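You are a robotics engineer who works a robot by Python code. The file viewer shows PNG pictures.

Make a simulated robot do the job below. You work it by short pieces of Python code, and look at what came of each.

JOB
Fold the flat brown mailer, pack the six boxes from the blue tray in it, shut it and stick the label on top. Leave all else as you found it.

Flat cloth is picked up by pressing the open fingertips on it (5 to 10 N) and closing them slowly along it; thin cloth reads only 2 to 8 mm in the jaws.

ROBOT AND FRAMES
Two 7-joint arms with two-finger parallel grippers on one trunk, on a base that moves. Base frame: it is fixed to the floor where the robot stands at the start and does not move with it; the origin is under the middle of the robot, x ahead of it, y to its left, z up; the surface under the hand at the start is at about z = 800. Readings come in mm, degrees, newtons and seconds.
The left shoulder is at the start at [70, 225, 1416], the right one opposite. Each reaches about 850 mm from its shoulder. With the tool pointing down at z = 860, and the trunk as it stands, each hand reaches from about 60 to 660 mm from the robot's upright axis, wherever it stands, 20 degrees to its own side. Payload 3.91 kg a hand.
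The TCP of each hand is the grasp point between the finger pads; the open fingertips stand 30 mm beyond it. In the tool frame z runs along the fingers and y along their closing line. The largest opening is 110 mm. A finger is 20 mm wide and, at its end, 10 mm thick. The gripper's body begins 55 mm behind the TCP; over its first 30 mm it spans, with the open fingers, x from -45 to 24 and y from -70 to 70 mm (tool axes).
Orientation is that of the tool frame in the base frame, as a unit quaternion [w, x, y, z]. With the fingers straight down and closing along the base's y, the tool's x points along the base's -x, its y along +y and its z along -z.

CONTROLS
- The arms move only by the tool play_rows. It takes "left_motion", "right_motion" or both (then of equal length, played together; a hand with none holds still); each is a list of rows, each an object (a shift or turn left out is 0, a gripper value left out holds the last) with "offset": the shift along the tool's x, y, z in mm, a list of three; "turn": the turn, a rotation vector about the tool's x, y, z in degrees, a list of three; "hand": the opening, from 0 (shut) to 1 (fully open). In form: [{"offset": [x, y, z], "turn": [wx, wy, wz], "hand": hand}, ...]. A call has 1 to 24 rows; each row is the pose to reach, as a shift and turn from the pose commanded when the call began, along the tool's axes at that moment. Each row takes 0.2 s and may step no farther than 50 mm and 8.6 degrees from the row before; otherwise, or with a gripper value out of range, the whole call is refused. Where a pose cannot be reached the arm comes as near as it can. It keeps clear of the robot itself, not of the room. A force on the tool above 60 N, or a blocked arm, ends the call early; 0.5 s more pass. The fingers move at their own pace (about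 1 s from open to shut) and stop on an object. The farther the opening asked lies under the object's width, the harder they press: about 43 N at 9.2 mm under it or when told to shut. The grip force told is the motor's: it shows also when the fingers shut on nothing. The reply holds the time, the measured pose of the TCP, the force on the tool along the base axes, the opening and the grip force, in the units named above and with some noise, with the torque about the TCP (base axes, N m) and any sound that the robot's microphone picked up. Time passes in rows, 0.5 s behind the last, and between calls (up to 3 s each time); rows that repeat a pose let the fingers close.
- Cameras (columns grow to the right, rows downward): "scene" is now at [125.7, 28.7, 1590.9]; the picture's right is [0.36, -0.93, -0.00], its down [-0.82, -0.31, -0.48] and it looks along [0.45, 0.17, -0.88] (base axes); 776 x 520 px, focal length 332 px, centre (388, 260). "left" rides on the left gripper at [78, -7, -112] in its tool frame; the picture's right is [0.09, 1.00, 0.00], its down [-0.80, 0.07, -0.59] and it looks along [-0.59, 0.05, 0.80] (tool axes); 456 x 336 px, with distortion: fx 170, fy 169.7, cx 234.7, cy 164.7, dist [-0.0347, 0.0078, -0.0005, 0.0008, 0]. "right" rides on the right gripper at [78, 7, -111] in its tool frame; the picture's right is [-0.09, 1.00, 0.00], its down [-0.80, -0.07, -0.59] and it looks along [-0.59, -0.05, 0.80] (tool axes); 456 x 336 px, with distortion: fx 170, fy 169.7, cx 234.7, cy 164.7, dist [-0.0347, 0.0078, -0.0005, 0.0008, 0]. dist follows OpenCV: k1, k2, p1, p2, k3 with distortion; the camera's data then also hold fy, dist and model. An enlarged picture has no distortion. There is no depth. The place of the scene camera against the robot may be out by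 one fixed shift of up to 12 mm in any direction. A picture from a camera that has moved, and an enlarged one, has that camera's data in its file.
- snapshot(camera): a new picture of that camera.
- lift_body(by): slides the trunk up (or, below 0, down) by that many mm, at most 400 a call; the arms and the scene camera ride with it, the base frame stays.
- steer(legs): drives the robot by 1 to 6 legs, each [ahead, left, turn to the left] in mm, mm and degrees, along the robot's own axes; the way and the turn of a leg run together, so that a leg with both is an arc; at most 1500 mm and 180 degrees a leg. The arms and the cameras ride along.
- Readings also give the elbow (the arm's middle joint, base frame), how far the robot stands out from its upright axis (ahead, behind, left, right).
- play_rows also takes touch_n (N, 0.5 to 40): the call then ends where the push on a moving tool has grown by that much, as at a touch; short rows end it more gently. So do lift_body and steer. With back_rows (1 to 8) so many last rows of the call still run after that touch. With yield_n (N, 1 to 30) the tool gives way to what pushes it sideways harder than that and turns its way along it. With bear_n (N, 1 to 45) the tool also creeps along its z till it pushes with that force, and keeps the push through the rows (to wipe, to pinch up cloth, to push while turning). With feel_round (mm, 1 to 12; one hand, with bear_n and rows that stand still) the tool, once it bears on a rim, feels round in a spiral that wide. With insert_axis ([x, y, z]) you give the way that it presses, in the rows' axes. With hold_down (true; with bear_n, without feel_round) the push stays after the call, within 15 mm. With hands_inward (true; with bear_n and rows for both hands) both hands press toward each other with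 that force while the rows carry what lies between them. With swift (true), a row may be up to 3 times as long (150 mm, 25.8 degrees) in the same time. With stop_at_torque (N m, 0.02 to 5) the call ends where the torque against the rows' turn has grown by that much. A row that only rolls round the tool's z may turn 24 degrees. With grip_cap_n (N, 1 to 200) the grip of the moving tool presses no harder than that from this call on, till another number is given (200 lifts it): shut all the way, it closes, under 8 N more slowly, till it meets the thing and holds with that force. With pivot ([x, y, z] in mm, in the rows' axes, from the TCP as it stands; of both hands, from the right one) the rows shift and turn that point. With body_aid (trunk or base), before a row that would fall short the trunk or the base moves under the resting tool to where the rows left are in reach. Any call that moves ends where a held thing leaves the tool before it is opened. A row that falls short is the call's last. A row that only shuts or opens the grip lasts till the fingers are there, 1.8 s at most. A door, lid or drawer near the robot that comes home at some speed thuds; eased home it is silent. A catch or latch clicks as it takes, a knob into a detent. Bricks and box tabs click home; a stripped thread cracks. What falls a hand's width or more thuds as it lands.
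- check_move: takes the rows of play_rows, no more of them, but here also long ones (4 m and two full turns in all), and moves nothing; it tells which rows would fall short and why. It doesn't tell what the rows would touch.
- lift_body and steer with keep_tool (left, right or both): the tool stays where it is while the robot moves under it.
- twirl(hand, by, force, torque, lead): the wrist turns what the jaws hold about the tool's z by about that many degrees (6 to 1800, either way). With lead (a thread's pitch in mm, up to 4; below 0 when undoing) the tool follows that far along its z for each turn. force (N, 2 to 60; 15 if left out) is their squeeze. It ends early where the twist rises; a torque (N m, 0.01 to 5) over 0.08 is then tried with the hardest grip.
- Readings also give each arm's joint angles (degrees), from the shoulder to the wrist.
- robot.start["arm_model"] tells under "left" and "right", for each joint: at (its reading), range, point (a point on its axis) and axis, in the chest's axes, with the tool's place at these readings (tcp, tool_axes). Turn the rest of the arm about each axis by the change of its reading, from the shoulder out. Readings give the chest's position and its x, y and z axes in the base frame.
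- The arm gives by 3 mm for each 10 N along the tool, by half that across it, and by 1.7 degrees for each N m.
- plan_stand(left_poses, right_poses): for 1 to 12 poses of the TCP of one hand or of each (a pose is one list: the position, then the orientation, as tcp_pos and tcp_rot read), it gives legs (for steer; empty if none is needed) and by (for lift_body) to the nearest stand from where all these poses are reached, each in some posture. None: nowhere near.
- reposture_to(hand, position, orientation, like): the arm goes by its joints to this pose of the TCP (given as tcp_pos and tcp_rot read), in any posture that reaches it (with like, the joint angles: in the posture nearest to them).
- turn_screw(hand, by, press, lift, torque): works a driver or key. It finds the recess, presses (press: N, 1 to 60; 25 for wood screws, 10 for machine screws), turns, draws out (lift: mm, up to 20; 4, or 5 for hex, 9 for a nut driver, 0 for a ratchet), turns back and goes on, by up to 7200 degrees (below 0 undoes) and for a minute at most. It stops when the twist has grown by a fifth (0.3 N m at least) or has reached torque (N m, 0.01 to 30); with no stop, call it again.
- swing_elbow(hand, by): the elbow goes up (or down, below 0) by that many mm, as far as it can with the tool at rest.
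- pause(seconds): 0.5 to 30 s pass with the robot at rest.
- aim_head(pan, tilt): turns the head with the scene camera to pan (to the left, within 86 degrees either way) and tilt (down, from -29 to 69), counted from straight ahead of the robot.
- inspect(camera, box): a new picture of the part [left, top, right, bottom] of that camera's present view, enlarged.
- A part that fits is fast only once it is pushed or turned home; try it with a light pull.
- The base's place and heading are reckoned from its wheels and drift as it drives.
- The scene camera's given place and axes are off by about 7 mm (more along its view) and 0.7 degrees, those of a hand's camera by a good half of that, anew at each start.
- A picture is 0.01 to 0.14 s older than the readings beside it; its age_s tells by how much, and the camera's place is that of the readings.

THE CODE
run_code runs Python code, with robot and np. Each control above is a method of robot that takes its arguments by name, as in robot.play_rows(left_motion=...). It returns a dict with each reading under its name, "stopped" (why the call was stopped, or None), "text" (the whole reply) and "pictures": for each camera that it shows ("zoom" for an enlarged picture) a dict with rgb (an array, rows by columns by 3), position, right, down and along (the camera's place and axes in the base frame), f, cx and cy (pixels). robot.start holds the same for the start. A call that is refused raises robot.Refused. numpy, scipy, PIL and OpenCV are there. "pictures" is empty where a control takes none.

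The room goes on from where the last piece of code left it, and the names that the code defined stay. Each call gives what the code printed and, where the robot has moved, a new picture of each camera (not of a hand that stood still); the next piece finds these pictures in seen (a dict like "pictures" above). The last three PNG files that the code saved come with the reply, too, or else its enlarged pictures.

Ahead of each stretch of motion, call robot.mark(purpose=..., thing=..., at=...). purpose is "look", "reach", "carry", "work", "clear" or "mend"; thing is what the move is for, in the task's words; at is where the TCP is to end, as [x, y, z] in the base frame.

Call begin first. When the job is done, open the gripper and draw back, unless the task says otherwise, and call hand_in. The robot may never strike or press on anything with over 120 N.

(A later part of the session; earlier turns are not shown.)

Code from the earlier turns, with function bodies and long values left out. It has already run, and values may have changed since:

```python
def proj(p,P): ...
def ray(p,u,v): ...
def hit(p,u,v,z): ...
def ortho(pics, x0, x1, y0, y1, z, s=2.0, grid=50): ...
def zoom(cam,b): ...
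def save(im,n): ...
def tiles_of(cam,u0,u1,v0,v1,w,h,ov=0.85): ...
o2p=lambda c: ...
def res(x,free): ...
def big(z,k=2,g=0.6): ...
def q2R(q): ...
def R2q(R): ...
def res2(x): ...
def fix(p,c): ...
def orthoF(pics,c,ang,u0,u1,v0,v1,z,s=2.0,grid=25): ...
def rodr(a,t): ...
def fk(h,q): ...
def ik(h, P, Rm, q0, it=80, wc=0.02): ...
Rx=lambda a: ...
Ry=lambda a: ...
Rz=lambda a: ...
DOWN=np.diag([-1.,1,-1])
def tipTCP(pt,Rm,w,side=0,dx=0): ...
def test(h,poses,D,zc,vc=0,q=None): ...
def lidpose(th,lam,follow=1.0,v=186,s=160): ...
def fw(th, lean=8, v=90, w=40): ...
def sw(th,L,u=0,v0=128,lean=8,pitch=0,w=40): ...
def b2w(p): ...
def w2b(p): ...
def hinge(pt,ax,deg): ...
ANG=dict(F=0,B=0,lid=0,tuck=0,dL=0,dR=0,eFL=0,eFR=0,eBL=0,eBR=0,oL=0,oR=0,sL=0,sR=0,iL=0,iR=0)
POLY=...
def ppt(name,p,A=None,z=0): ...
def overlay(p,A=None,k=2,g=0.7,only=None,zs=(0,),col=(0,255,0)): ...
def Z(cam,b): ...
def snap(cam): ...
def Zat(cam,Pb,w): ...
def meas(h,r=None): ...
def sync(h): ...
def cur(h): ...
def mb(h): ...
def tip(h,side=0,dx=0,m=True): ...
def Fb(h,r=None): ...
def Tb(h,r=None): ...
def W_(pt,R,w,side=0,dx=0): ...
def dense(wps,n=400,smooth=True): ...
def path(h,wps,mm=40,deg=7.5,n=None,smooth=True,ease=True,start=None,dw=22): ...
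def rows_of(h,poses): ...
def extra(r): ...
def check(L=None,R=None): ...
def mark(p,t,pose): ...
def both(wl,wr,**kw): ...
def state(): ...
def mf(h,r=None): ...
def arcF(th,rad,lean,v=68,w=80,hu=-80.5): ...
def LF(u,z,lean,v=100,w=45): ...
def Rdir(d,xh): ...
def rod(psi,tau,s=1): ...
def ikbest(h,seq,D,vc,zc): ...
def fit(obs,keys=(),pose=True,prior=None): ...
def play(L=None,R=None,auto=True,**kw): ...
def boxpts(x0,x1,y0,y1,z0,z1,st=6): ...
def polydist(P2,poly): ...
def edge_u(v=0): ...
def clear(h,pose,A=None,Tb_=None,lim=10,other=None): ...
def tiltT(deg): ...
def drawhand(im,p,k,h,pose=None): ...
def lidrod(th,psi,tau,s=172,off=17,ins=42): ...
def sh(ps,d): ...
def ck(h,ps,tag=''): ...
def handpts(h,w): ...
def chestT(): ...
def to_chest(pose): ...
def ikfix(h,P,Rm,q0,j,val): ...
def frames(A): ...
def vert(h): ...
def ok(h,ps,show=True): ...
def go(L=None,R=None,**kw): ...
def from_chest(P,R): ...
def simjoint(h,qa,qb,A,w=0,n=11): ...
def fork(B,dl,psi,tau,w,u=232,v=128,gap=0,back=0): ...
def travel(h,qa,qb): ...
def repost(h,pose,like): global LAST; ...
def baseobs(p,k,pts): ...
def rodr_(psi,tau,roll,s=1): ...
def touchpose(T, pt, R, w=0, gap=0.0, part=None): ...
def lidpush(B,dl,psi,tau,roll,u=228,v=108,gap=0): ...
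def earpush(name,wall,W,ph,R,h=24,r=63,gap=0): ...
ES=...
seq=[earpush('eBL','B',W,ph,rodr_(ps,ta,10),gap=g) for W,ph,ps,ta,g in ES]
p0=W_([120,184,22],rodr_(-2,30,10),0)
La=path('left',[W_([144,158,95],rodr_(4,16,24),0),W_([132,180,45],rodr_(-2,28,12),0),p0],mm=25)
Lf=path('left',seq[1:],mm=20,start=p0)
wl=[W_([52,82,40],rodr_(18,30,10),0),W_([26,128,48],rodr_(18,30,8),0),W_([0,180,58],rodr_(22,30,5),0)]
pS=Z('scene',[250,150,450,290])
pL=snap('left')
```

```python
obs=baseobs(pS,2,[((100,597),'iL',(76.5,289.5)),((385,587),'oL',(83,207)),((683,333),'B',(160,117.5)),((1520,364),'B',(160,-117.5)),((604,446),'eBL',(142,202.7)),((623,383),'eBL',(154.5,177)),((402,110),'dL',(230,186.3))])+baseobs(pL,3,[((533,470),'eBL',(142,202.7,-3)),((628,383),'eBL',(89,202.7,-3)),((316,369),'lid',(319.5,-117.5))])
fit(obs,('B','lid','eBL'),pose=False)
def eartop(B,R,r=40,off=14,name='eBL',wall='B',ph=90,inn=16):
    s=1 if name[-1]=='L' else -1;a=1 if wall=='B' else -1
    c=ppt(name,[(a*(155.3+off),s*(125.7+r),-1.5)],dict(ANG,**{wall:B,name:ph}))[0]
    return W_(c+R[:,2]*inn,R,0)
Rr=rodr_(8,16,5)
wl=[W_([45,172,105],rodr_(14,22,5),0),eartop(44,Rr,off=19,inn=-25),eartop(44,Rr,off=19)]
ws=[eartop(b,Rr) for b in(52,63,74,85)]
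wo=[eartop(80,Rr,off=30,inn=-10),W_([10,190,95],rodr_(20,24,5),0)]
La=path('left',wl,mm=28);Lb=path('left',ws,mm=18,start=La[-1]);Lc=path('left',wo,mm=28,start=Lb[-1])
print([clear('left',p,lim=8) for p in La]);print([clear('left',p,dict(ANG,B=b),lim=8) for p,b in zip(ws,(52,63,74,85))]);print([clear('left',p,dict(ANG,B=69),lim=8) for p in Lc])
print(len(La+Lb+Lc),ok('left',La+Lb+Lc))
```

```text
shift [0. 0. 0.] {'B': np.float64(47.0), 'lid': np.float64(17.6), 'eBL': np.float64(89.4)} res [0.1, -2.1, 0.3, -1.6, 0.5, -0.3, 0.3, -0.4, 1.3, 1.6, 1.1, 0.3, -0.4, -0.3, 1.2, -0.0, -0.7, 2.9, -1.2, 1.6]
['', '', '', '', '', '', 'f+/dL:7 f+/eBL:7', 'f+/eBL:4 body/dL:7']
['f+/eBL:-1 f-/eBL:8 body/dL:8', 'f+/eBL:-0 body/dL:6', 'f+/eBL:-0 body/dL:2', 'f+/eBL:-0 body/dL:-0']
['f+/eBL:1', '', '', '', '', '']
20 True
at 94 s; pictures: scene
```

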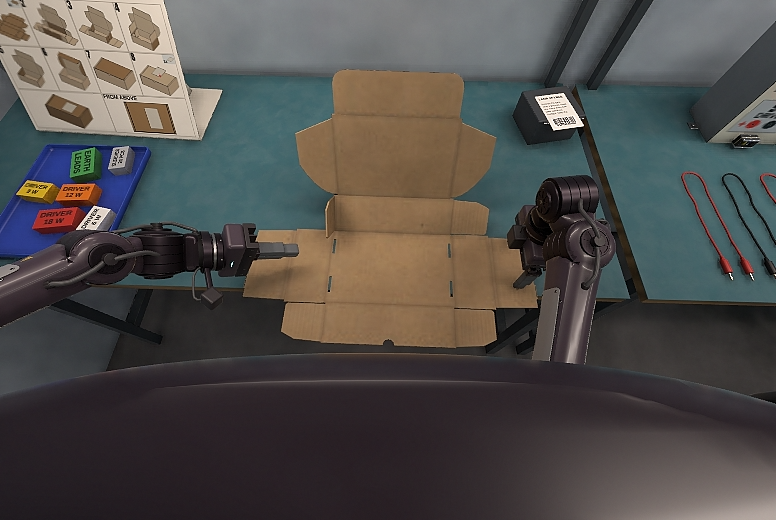

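```python
Rr=rodr_(22,16,5)
wl=[W_([45,172,105],rodr_(22,22,5),0),eartop(44,Rr,r=44,off=20,inn=-22),eartop(44,Rr,r=44,off=20)]
ws=[eartop(b,Rr,r=44) for b in(52,63,74,85)]
wo=[eartop(80,Rr,r=44,off=30,inn=-10),W_([-5,190,95],rodr_(26,24,5),0)]
La=path('left',wl,mm=28);Lb=path('left',ws,mm=18,start=La[-1]);Lc=path('left',wo,mm=28,start=Lb[-1])
print([clear('left',p,lim=8) for p in La]);print([clear('left',p,dict(ANG,B=b),lim=8) for p,b in zip(ws,(52,63,74,85))])
mark('mend','mailer back wall (draw it upright again)',ws[-1])
go(La+Lb,quiet=True);print(Fb('left').round(1));p1=snap('scene')
mark('clear','mailer back wall',wo[-1]);go(Lc)
ANG.update(B=69,lid=20)
pS=Z('scene',[250,80,530,290]);save(overlay(pS),'b');save(overlay(p1,dict(ANG,B=85)),'a')
```

```text
['', '', '', '', '', '', '', 'f+/eBL:5']
['f+/eBL:-1', 'f+/eBL:-1', 'f+/eBL:-1', 'f+/eBL:-1 body/dL:6']
  >> left joints allow a turn about the tool's z of: [310.0, -80.0]
[-0.5 -0.1  0.4]
  >> left joints allow a turn about the tool's z of: [300.0, -40.0]
left tcp [-16.9 215.8 107.6] tip [ -4.8 191.2  95.4] dev [0.2 1.2 0.4] [-0.1  0.2  0.1] w 0.0 g 32.9 F [0.6 0.2 0.3] T [-0.02 -0.02  0.02] q [-9, 83, -31, 115, -10, 27, 131]
right tcp [  16.6 -258.8   30.3] tip [  16.7 -258.9    0.3] dev [ 0.3  0.1 -0.1] [-0.   0.   0.2] w 90.0 g 0.1 F [-3.7 -1.7 28.5] T [0.01 0.47 0.06] q [-2, -7, 15, 109, -24, -106, -81]
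  chest [-410.    -4.2  443.5] t 98.4
at 98 s; pictures: scene, left, b.png, a.png
```

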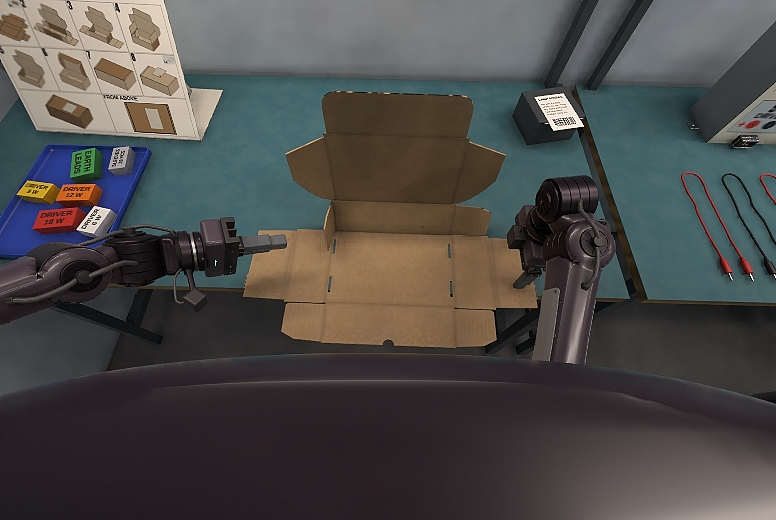

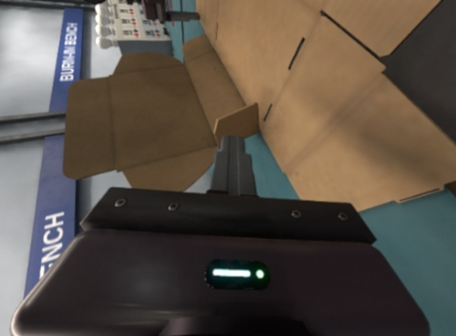

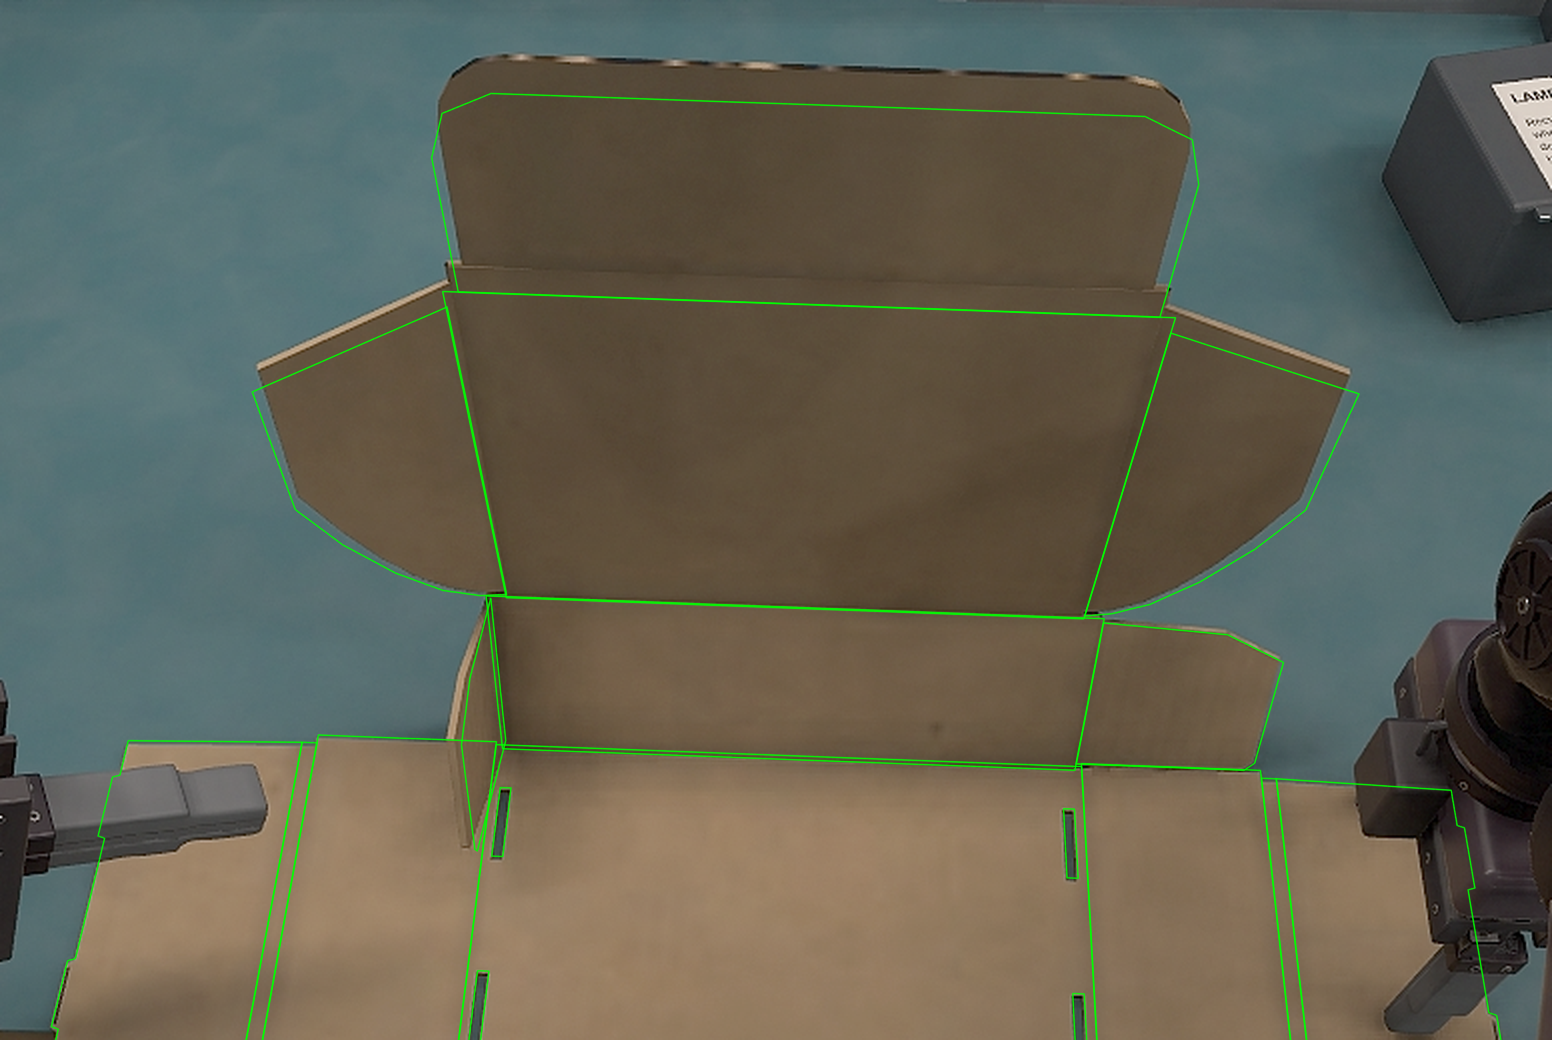

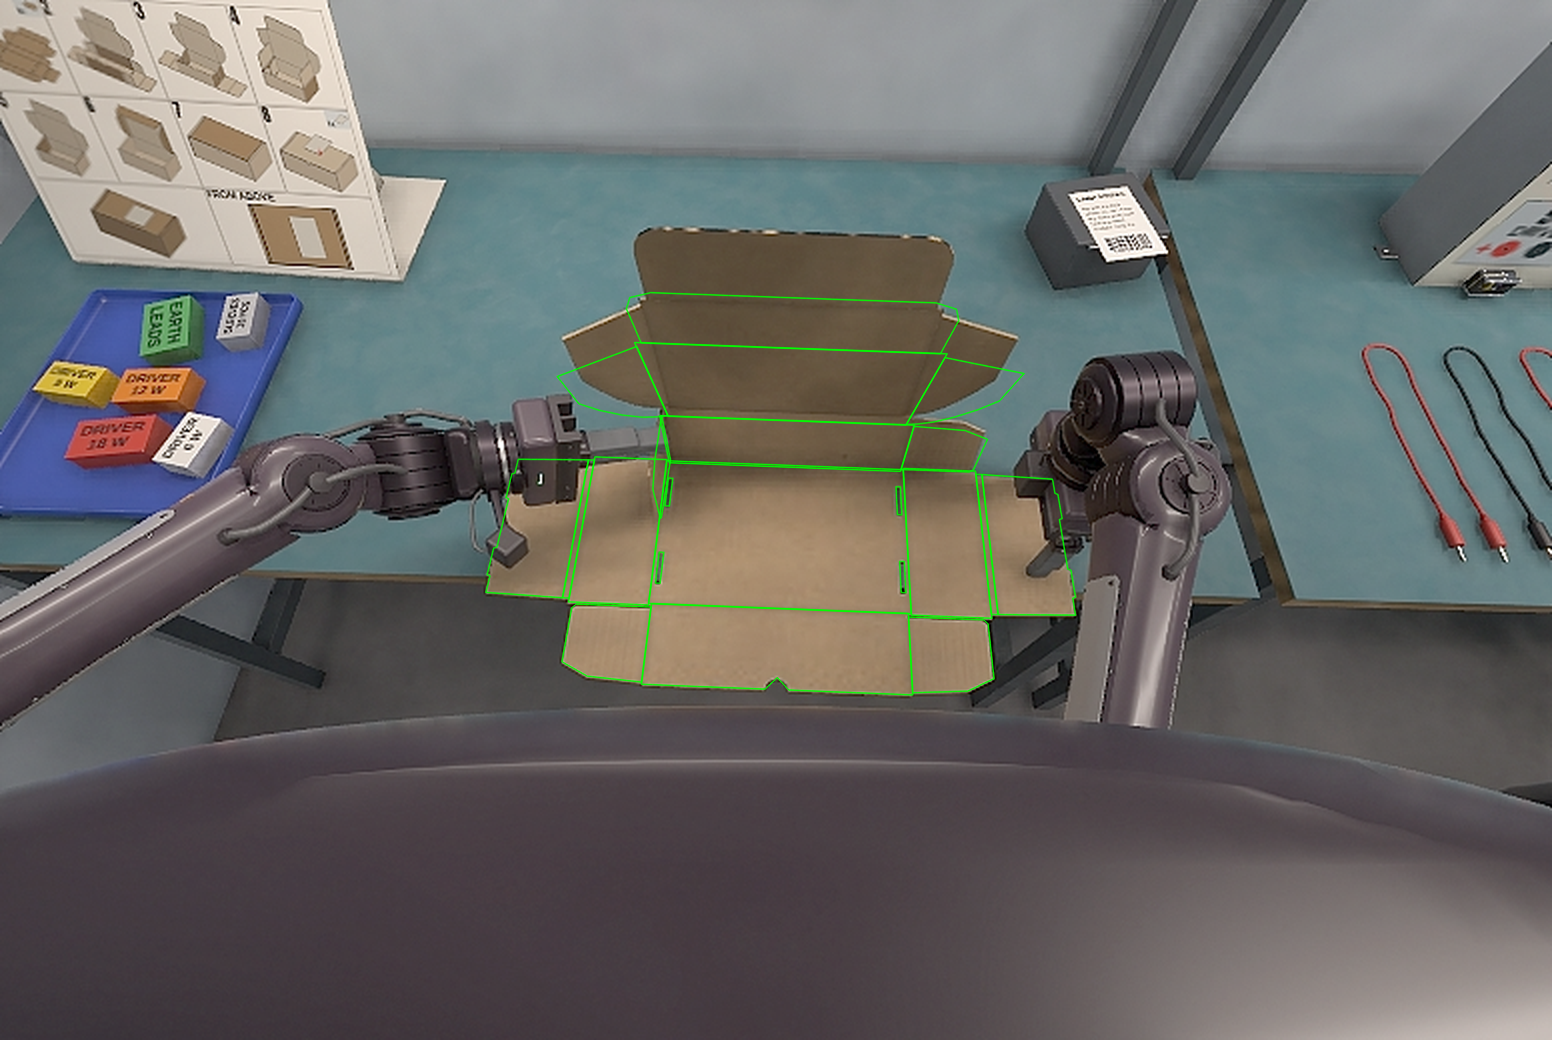

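```python
ANG.update(B=68,lid=18,eBL=87)
def wallpush(th,psi,tau,roll=0,r=60,v=104,gap=0):
    return touchpose(frames(dict(ANG,F=th))['F'],(-81.5-r,v),rodr_(psi,tau,roll),0,gap)
FWS=[(-12,24,8),(10,24,8),(35,24,10),(60,24,14),(90,22,22),(115,20,28),(141,18,34)]
fseq=[wallpush(*x) for x in FWS]
RH2=W_([12,-62,0.5],Ry(-15)@DOWN,80,0,10)
for x,p in zip(FWS,fseq):
    A=dict(ANG,F=x[0]);print(x,(p[0]+p[1][:,2]*30).round(),clear('left',p,A,other=RH2),'|',clear('right',RH2,A,lim=15))
appr=[W_([-110,235,50],rodr_(26,18,0),0),W_([-168,225,-8],rodr_(24,8,0),0),W_([-150,150,-22],rodr_(24,8,0),0),fseq[0]]
print([clear('left',p,lim=10) for p in path('left',appr,mm=25)])
EF=[(76,-2,5,30,8),(84,20,5,30,0),(84,45,3,30,0),(80,70,0,30,0),(78,95,-5,30,0),(76,120,-10,30,0),(75,145,-14,30,0),(74,162,-16,30,0)]
eseq=[earpush('eFL','F',W,ph,rodr_(ps,ta,0),gap=g,h=24) for W,ph,ps,ta,g in EF]
for x,p in zip(EF,eseq):print(x,(p[0]+p[1][:,2]*30).round(),clear('left',p,dict(ANG,F=x[0],eFL=x[1]),other=RH2))
for dz in(0,60,110):
    Lp=path('left',sh(appr+fseq[1:],[0,0,-dz]),mm=40);print(dz,ok('left',Lp),ok('left',Lp[::2]+path('left',sh([fseq[3]]+eseq,[0,0,-dz]),start=Lp[-1])))
```

```text
(-12, 24, 8) [-137.  104.  -27.] f+/F:4 f+/eFL:-0 f-/F:-1 f-/eFL:-1 body/eFL:-1 hands:180 | f+/base:0 f+/table:3 f-/base:0 f-/table:3
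(10, 24, 8) [-143.  104.   -4.] f+/F:9 f+/eFL:6 f-/F:-1 f-/eFL:-1 body/eFL:0 hands:173 | f+/base:0 f+/table:3 f-/base:0 f-/table:3
(35, 24, 10) [-139.  104.   20.] f+/F:8 f-/F:-1 f-/eFL:-1 body/eFL:1 hands:161 | f+/base:0 f+/table:3 f-/base:0 f-/table:3
(60, 24, 14) [-125.  104.   43.] f+/F:6 f+/eFL:10 f-/F:0 f-/eFL:3 body/eFL:6 hands:146 | f+/base:0 f+/table:3 f-/base:0 f-/table:3
(90, 22, 22) [-94. 104.  58.] f+/F:1 f+/eFL:8 f-/F:-0 f-/eFL:8 body/eFL:9 hands:125 | f+/base:0 f+/table:3 f-/base:0 f-/table:3
(115, 20, 28) [-67. 104.  58.] f+/F:0 f+/eFL:6 f-/F:2 hands:114 | f+/base:0 f+/table:3 f-/base:0 f-/table:3
(141, 18, 34) [-43. 104.  46.] f+/F:0 f+/eFL:7 f-/F:5 hands:108 | f+/base:0 f+/table:3 f-/base:0 f-/table:3
['', '', '', '', '', '', '', '', '', '', 'f-/eFL:5', 'f-/eFL:1', 'f-/eFL:1', 'f-/F:6 f-/eFL:1 body/eFL:4', 'f-/F:6 f-/eFL:1 body/eFL:-1']
(76, -2, 5, 30, 8) [-110.  188.   16.] f+/eFL:9 f-/eFL:5 hands:211
(84, 20, 5, 30, 0) [-75. 190.  23.] f+/eFL:3 f-/eFL:-0 hands:201
(84, 45, 3, 30, 0) [-49. 179.  26.] f+/eFL:4 f-/eFL:0 hands:186
(80, 70, 0, 30, 0) [-31. 157.  32.] f+/eFL:5 f-/eFL:0 hands:161
(78, 95, -5, 30, 0) [-25. 127.  35.] f+/eFL:5 f-/eFL:-0 hands:130
(76, 120, -10, 30, 0) [-30. 101.  36.] f+/eFL:4 f-/eFL:0 hands:105
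(75, 145, -14, 30, 0) [-45.  80.  33.] f+/eFL:2 f-/eFL:0 hands:88
(74, 162, -16, 30, 0) [-60.  69.  30.] f+/eFL:0 f-/eFL:0 hands:83
0 True True
60 True True
110 True True
at 98 s; pictures: scene
```

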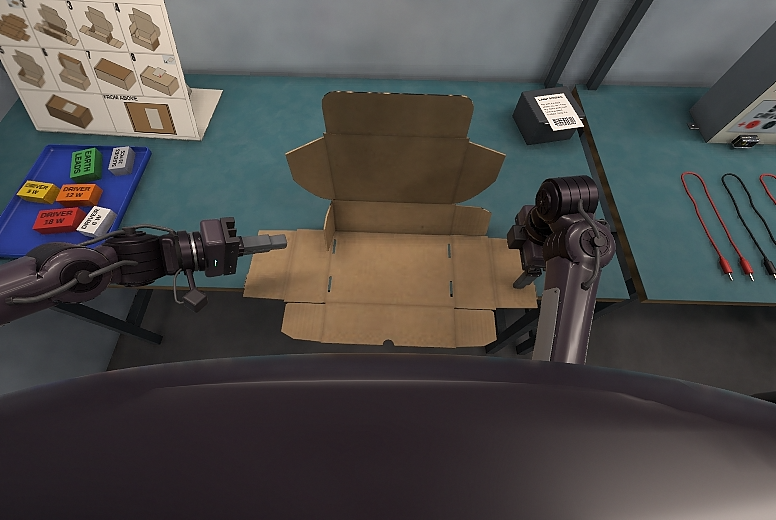

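```python
FWS=[(-13,40,8),(10,40,8),(35,38,10),(60,34,14),(90,28,22),(115,24,28),(141,20,34)]
fseq=[wallpush(*x,r=61,v=108) for x in FWS]
for x,p in zip(FWS,fseq):print(x,(p[0]+p[1][:,2]*30).round(),clear('left',p,dict(ANG,F=x[0] if x[0]>0 else 0),other=RH2))
appr=[W_([-135,205,70],rodr_(34,16,0),0),W_([-182,160,0],rodr_(40,8,0),0),W_([-165,135,-24],rodr_(40,8,0),0),fseq[0]]
mark('reach','mailer front wall',fseq[0])
LAST=robot.lift_body(by=100);extra(LAST);sync('left');sync('right');state()
wr=[W_([8,-160,75],Ry(-8)@Rz(45)@DOWN,84),W_([12,-62,9],Ry(-15)@DOWN,80,0,10)]
Lp,Rp=both(appr,wr,mm=35)
print([clear('left',p,lim=10) for p in Lp]);print([clear('right',p,lim=15) for p in Rp])
print(ok('left',Lp+path('left',fseq[1:],start=Lp[-1])),ok('right',Rp))
```

```text
(-13, 40, 8) [-138.  108.  -28.] f-/F:7 f-/eFL:5 hands:186
(10, 40, 8) [-144.  108.   -3.] f+/F:10 f+/eFL:9 f-/F:-1 f-/eFL:-1 hands:175
(35, 38, 10) [-140.  108.   21.] f+/F:9 f-/F:-0 f-/eFL:0 hands:162
(60, 34, 14) [-125.  108.   44.] f+/F:6 f-/F:0 f-/eFL:4 hands:150
(90, 28, 22) [-94. 108.  60.] f+/F:2 f+/eFL:8 f-/F:-0 f-/eFL:8 hands:130
(115, 24, 28) [-66. 108.  59.] f+/F:0 f+/eFL:5 f-/F:2 f-/eFL:9 hands:117
(141, 20, 34) [-42. 108.  47.] f+/F:-0 f+/eFL:6 f-/F:5 hands:111
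left tcp [-13.6 214.3 205.9] tip [ -1.6 189.7 193.7] dev [0. 0. 0.] [0. 0. 0.] w 0.0 g 33.5 F [ 0.9 -0.5  0.8] T [ 0.01 -0.01  0.02] q [-8, 84, -32, 115, -9, 28, 131]
right tcp [  17.1 -257.6  117.3] tip [  17.2 -257.6   87.3] dev [0. 0. 0.] [0. 0. 0.] w 89.9 g 0.1 F [-0.1 -1.   0.1] T [-0.02  0.    0.01] q [-3, -7, 15, 108, -24, -104, -80]
  chest [-406.4   -6.5  541.5] t 100.2
['', '', '', '', '', '', '', '', '', '', '', '', 'f-/F:8 f-/eFL:6', 'f-/F:7 f-/eFL:5']
['', '', '', '', '', '', '', '', '', '', '', '', '', 'f+/base:9 f+/table:12 f-/base:9 f-/table:12']
True True
at 100 s; pictures: scene, right, left
```

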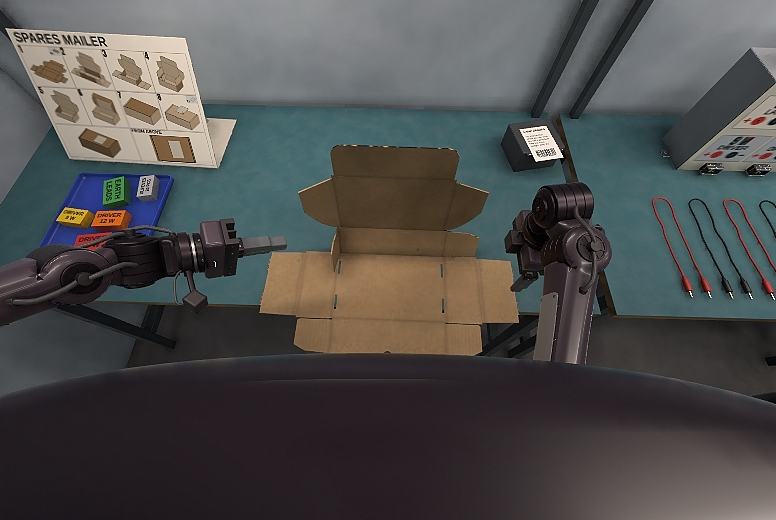

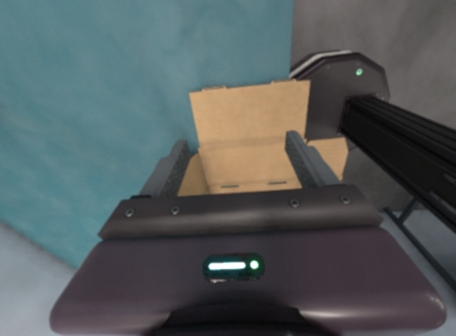

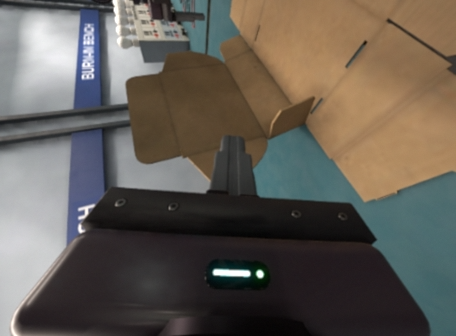

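```python
go(Lp,Rp)
mark('work','mailer floor (hold it down)',RH2)
play(None,path('right',[W_([12,-62,1.5],Ry(-15)@DOWN,80,0,10)],mm=8),quiet=True)
play(None,[cur('right')]*3,bear_n=32,hold_down=True,insert_axis=vert('right'));sync('left')
mark('work','mailer front wall',fseq[-1])
Lf=path('left',fseq[1:],mm=18)
go(Lf+[Lf[-1]]*2);print(mf('left'))
ANG.update(F=141)
pS=Z('scene',[250,200,530,370]);pL=snap('left');save(overlay(pS),'b');save(overlay(pL,k=3),'a')
```

```text
>> left joints allow a turn about the tool's z of: [330.0, -130.0] | right joints allow a turn about the tool's z of: [70.0, -350.0]
left tcp [-157.2  131.8  -23.3] tip [-138.1  109.   -27.5] dev [0.  1.1 0.1] [-0.2  0.2 -0.2] w 0.0 g 33.0 F [-0.3  0.4  1.1] T [0.01 0.03 0.01] q [-18, 41, -53, 76, 15, 47, 110]
right tcp [ 11.8 -63.7  39.2] tip [ 19.5 -63.7  10.2] dev [-2.1 -1.7 -1.4] [-0.1  0.2  0.2] w 80.7 g 0.0 F [ 0.4  0.1 -0.7] T [ 0.02 -0.03  0.02] q [-4, 8, -36, 98, 23, -77, 15]
  chest [-407.1   -4.9  541.6] t 104.1
  >> right joints allow a turn about the tool's z of: [70.0, -350.0]
  >> right joints allow a turn about the tool's z of: [60.0, -350.0]
left tcp [-158.9  130.9  -21.2] tip [-139.9  108.1  -25.3] dev [-1.5 -0.9  1.9] [-0.  -0.1  0.1] w 0.0 g 33.5 F [0.1 0.6 0.1] T [0.02 0.01 0.01] q [-18, 41, -54, 76, 15, 47, 110]
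right tcp [ 14.9 -60.8  31.4] tip [ 23.  -60.8   2.5] dev [0. 0. 0.] [0. 0. 0.] w 81.1 g 1.1 F [-3.7 -3.8 29.2] T [-0.48  0.16 -0.02] q [-3, 7, -36, 95, 23, -75, 16]
  chest [-410.3   -5.7  542.5] t 105.6
  >> left joints allow a turn about the tool's z of: [300.0, -90.0]
left tcp [-56.  130.3  64.3] tip [-47.6 106.8  47.6] dev [-5.5 -1.1  0.8] [-0.2 -0.1 -0.4] w 0.0 g 33.1 F [-5.5 -0.9  1.6] T [-0.04  0.13 -0.09] q [7, 60, -54, 102, -23, 12, 116]
right tcp [ 14.7 -59.8  31.3] tip [ 22.9 -59.8   2.4] dev [-0.2  1.1 -0.1] [-0.2 -0.2 -0.4] w 81.1 g 0.1 F [-4.2 -3.9 32.1] T [-0.45  0.21 -0.13] q [-3, 7, -36, 95, 24, -75, 16]
  chest [-410.7   -5.5  542.1] t 108.2
[-5.44 -0.42  1.67]
at 108 s; pictures: scene, right, left, b.png, a.png
```

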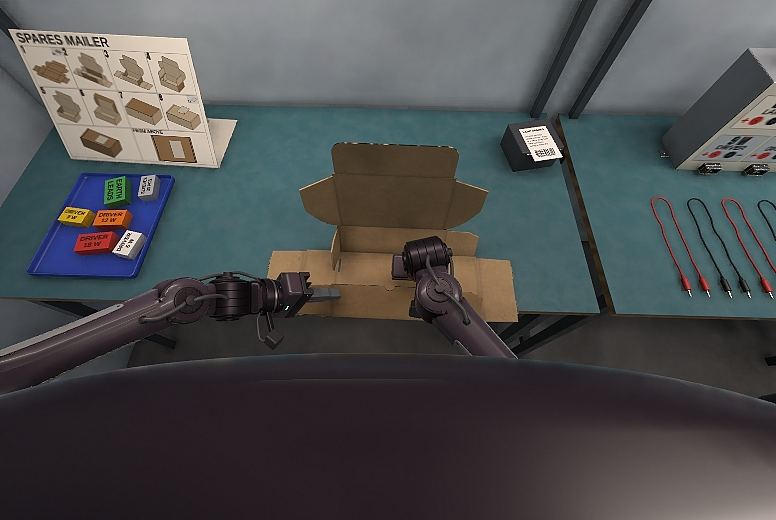

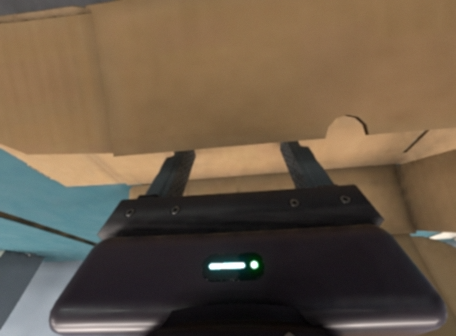

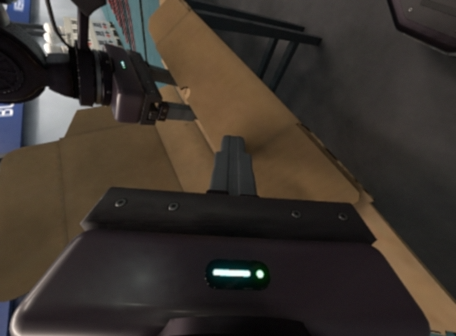

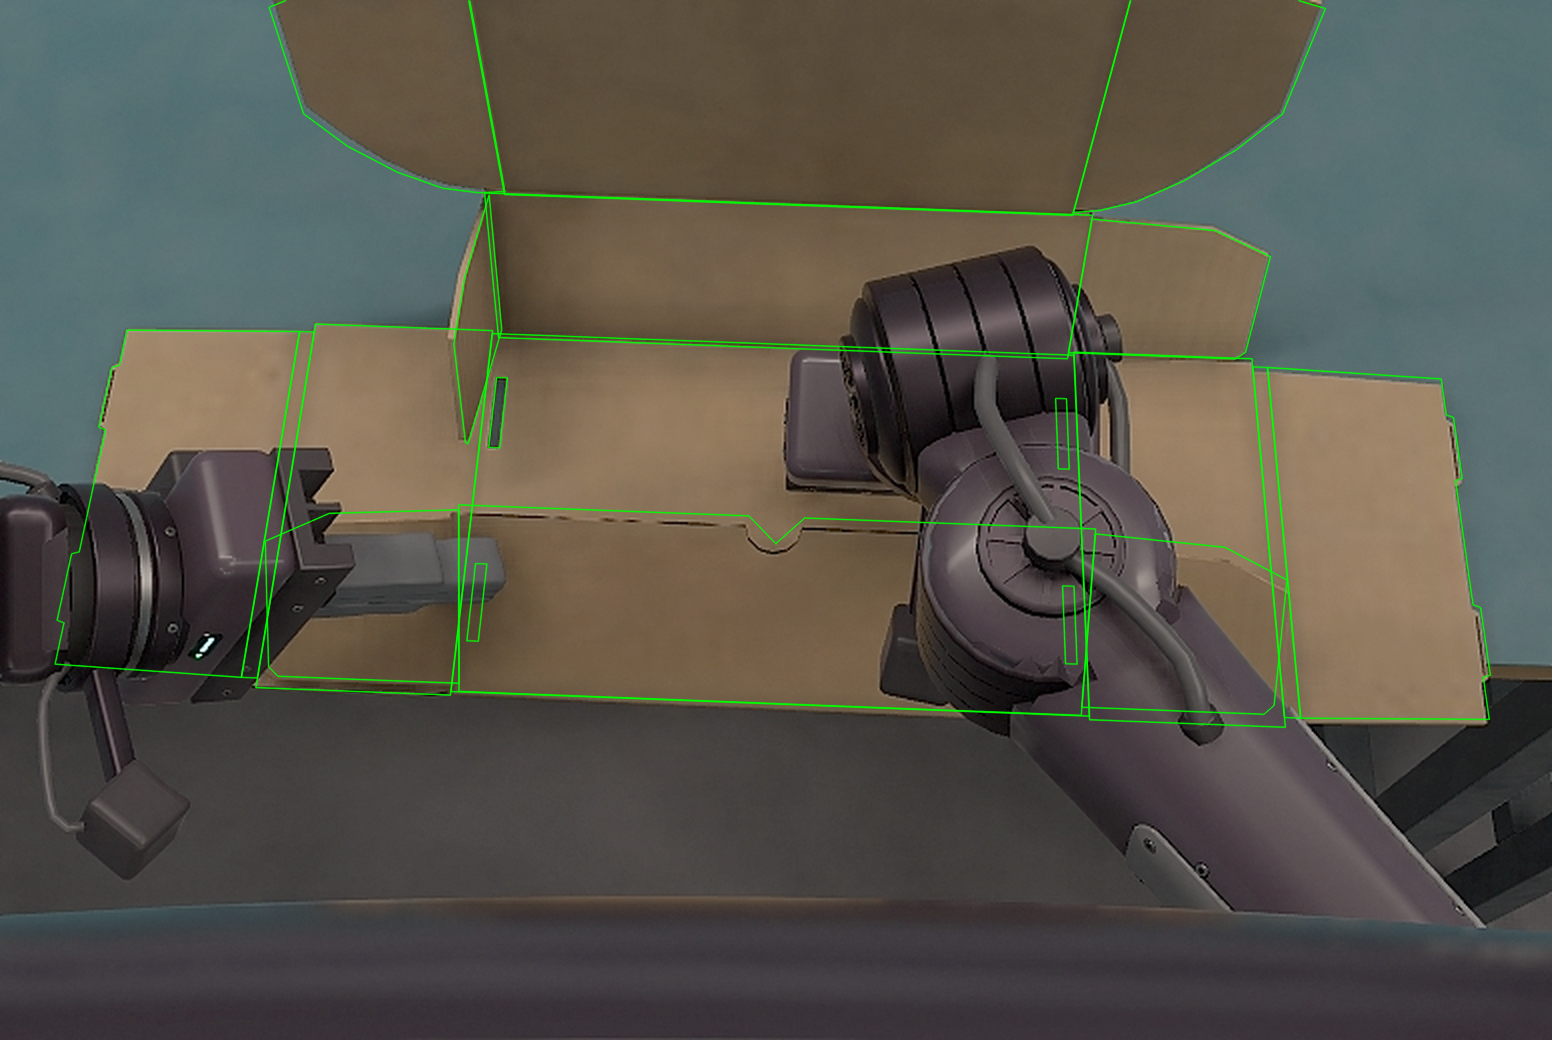

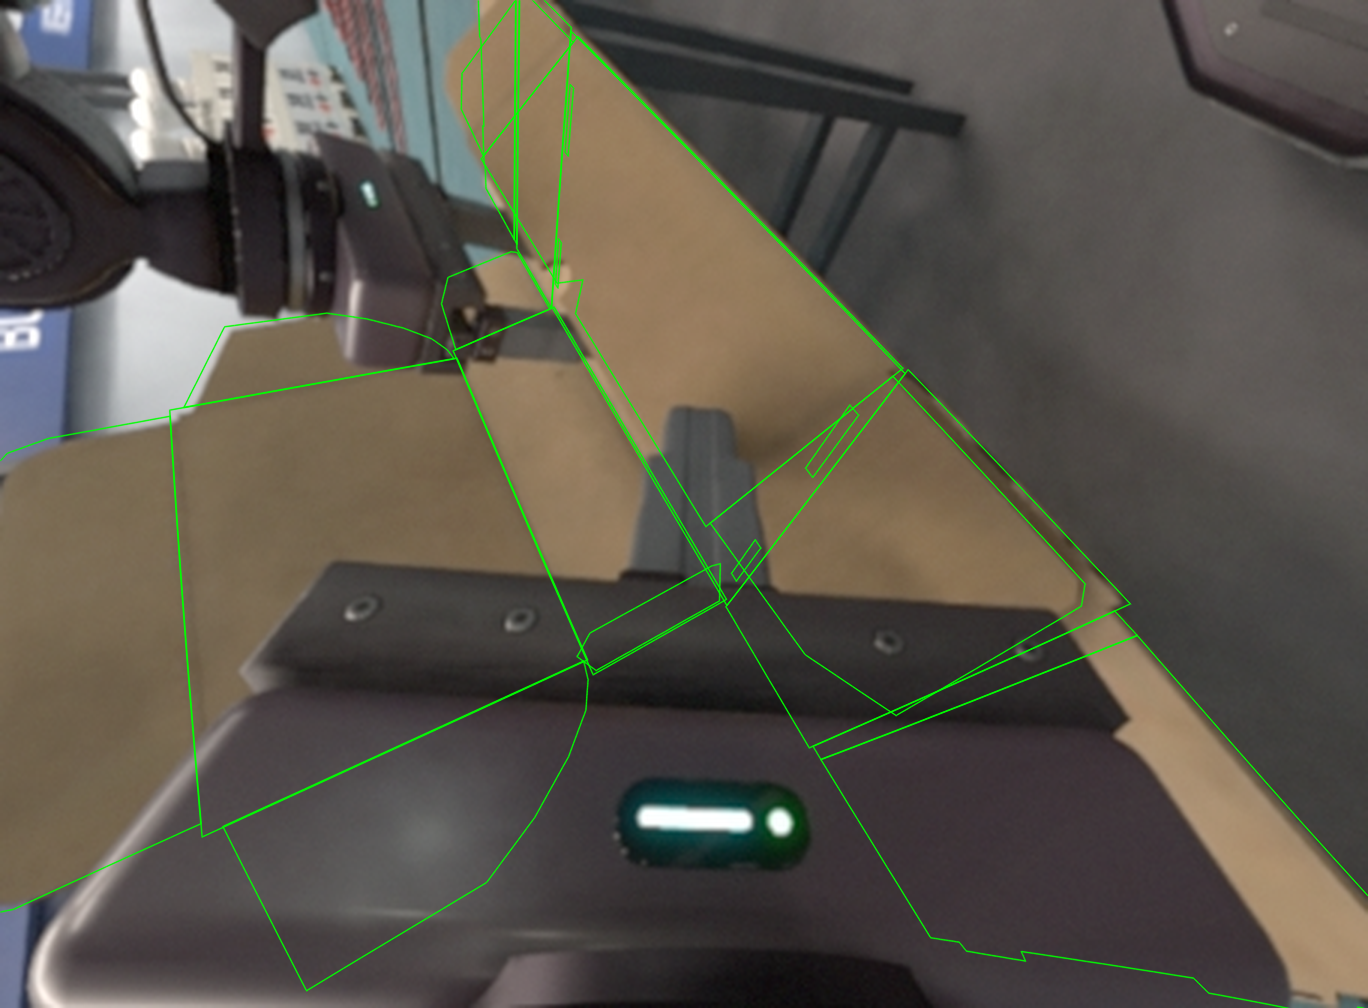

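```python
import inspect as _i
print(POLY);print('FWS',FWS);print('EF',EF)
print([ (p[0].round(0).tolist()) for p in eseq])
state()
```

```text
{'base': [(-81.5, -128.5), (81.5, -128.5), (81.5, 128.5), (-81.5, 128.5)], 'F': [(-81.5, -125.7), (-160, -125.7), (-160, -11), (-149, 0), (-160, 11), (-160, 125.7), (-81.5, 125.7)], 'B': [(81.5, -125.7), (160, -125.7), (160, 125.7), (81.5, 125.7)], 'lid': [(160, -117.5), (319.5, -117.5), (319.5, 117.5), (160, 117.5)], 'tuck': [(319.5, -112.5), (370, -112.5), (385, -107), (392, -92), (392, 92), (385, 107), (370, 112.5), (319.5, 112.5)], 'dL': [(162, 117.5), (164, 128), (171, 142), (186, 158), (207, 174), (230, 186.3), (289, 186.3), (313, 117.5)], 'eBL': [(85, 125.7), (85, 199), (89, 202.7), (142, 202.7), (154.5, 177), (158, 125.7)], 'eFL': [(-85, 125.7), (-85, 199), (-89, 202.7), (-142, 202.7), (-154.5, 177), (-158, 125.7)], 'oL': [(-83, 128.5), (83, 128.5), (83, 207), (-83, 207)], 'sL': [(-79, 207), (79, 207), (79, 213.5), (-79, 213.5)], 'iL': [(-79, 213.5), (79, 213.5), (76.5, 289.5), (59, 289.5), (58, 292.5), (29, 292.5), (28, 289.5), (-28, 289.5), (-29, 292.5), (-58, 292.5), (-59, 289.5), (-76.5, 289.5)], 'dR': [(162, -117.5), (164, -128), (171, -142), (186, -158), (207, -174), (230, -186.3), (289, -186.3), (313, -117.5)], 'eBR': [(85, -125.7), (85, -199), (89, -202.7), (142, -202.7), (154.5, -177), (158, -125.7)], 'eFR': [(-85, -125.7), (-85, -199), (-89, -202.7), (-142, -202.7), (-154.5, -177), (-158, -125.7)], 'oR': [(-83, -128.5), (83, -128.5), (83, -207), (-83, -207)], 'sR': [(-79, -207), (79, -207), (79, -213.5), (-79, -213.5)], 'iR': [(-79, -213.5), (79, -213.5), (76.5, -289.5), (59, -289.5), (58, -292.5), (29, -292.5), (28, -289.5), (-28, -289.5), (-29, -292.5), (-58, -292.5), (-59, -289.5), (-76.5, -289.5)]}
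FWS [(-13, 40, 8), (10, 40, 8), (35, 38, 10), (60, 34, 14), (90, 28, 22), (115, 24, 28), (141, 20, 34)]
EF [(76, -2, 5, 30, 8), (84, 20, 5, 30, 0), (84, 45, 3, 30, 0), (80, 70, 0, 30, 0), (78, 95, -5, 30, 0), (76, 120, -10, 30, 0), (75, 145, -14, 30, 0), (74, 162, -16, 30, 0)]
[[-113.0, 214.0, 31.0], [-77.0, 215.0, 38.0], [-50.0, 205.0, 41.0], [-31.0, 183.0, 47.0], [-22.0, 152.0, 50.0], [-26.0, 127.0, 51.0], [-39.0, 105.0, 48.0], [-53.0, 94.0, 45.0]]
left tcp [-56.  130.3  64.3] tip [-47.6 106.8  47.6] dev [-5.5 -1.1  0.8] [-0.2 -0.1 -0.4] w 0.0 g 33.1 F [-5.5 -0.9  1.6] T [-0.04  0.13 -0.09] q [7, 60, -54, 102, -23, 12, 116]
right tcp [ 14.7 -59.8  31.3] tip [ 22.9 -59.8   2.4] dev [-0.2  1.1 -0.1] [-0.2 -0.2 -0.4] w 81.1 g 0.1 F [-4.2 -3.9 32.1] T [-0.45  0.21 -0.13] q [-3, 7, -36, 95, 24, -75, 16]
  chest [-410.7   -5.5  542.1] t 108.2
at 108 s; pictures: none, as the robot has not moved
```

```python
pS=snap('scene');pL=snap('left');pR=snap('right')
save(big(pS,2,0.7),'a.png')
save(overlay(pL,ANG,3),'b.png')
save(overlay(pR,ANG,3),'c.png')
```

```text
at 108 s; pictures: a.png.png, b.png.png, c.png.png
```

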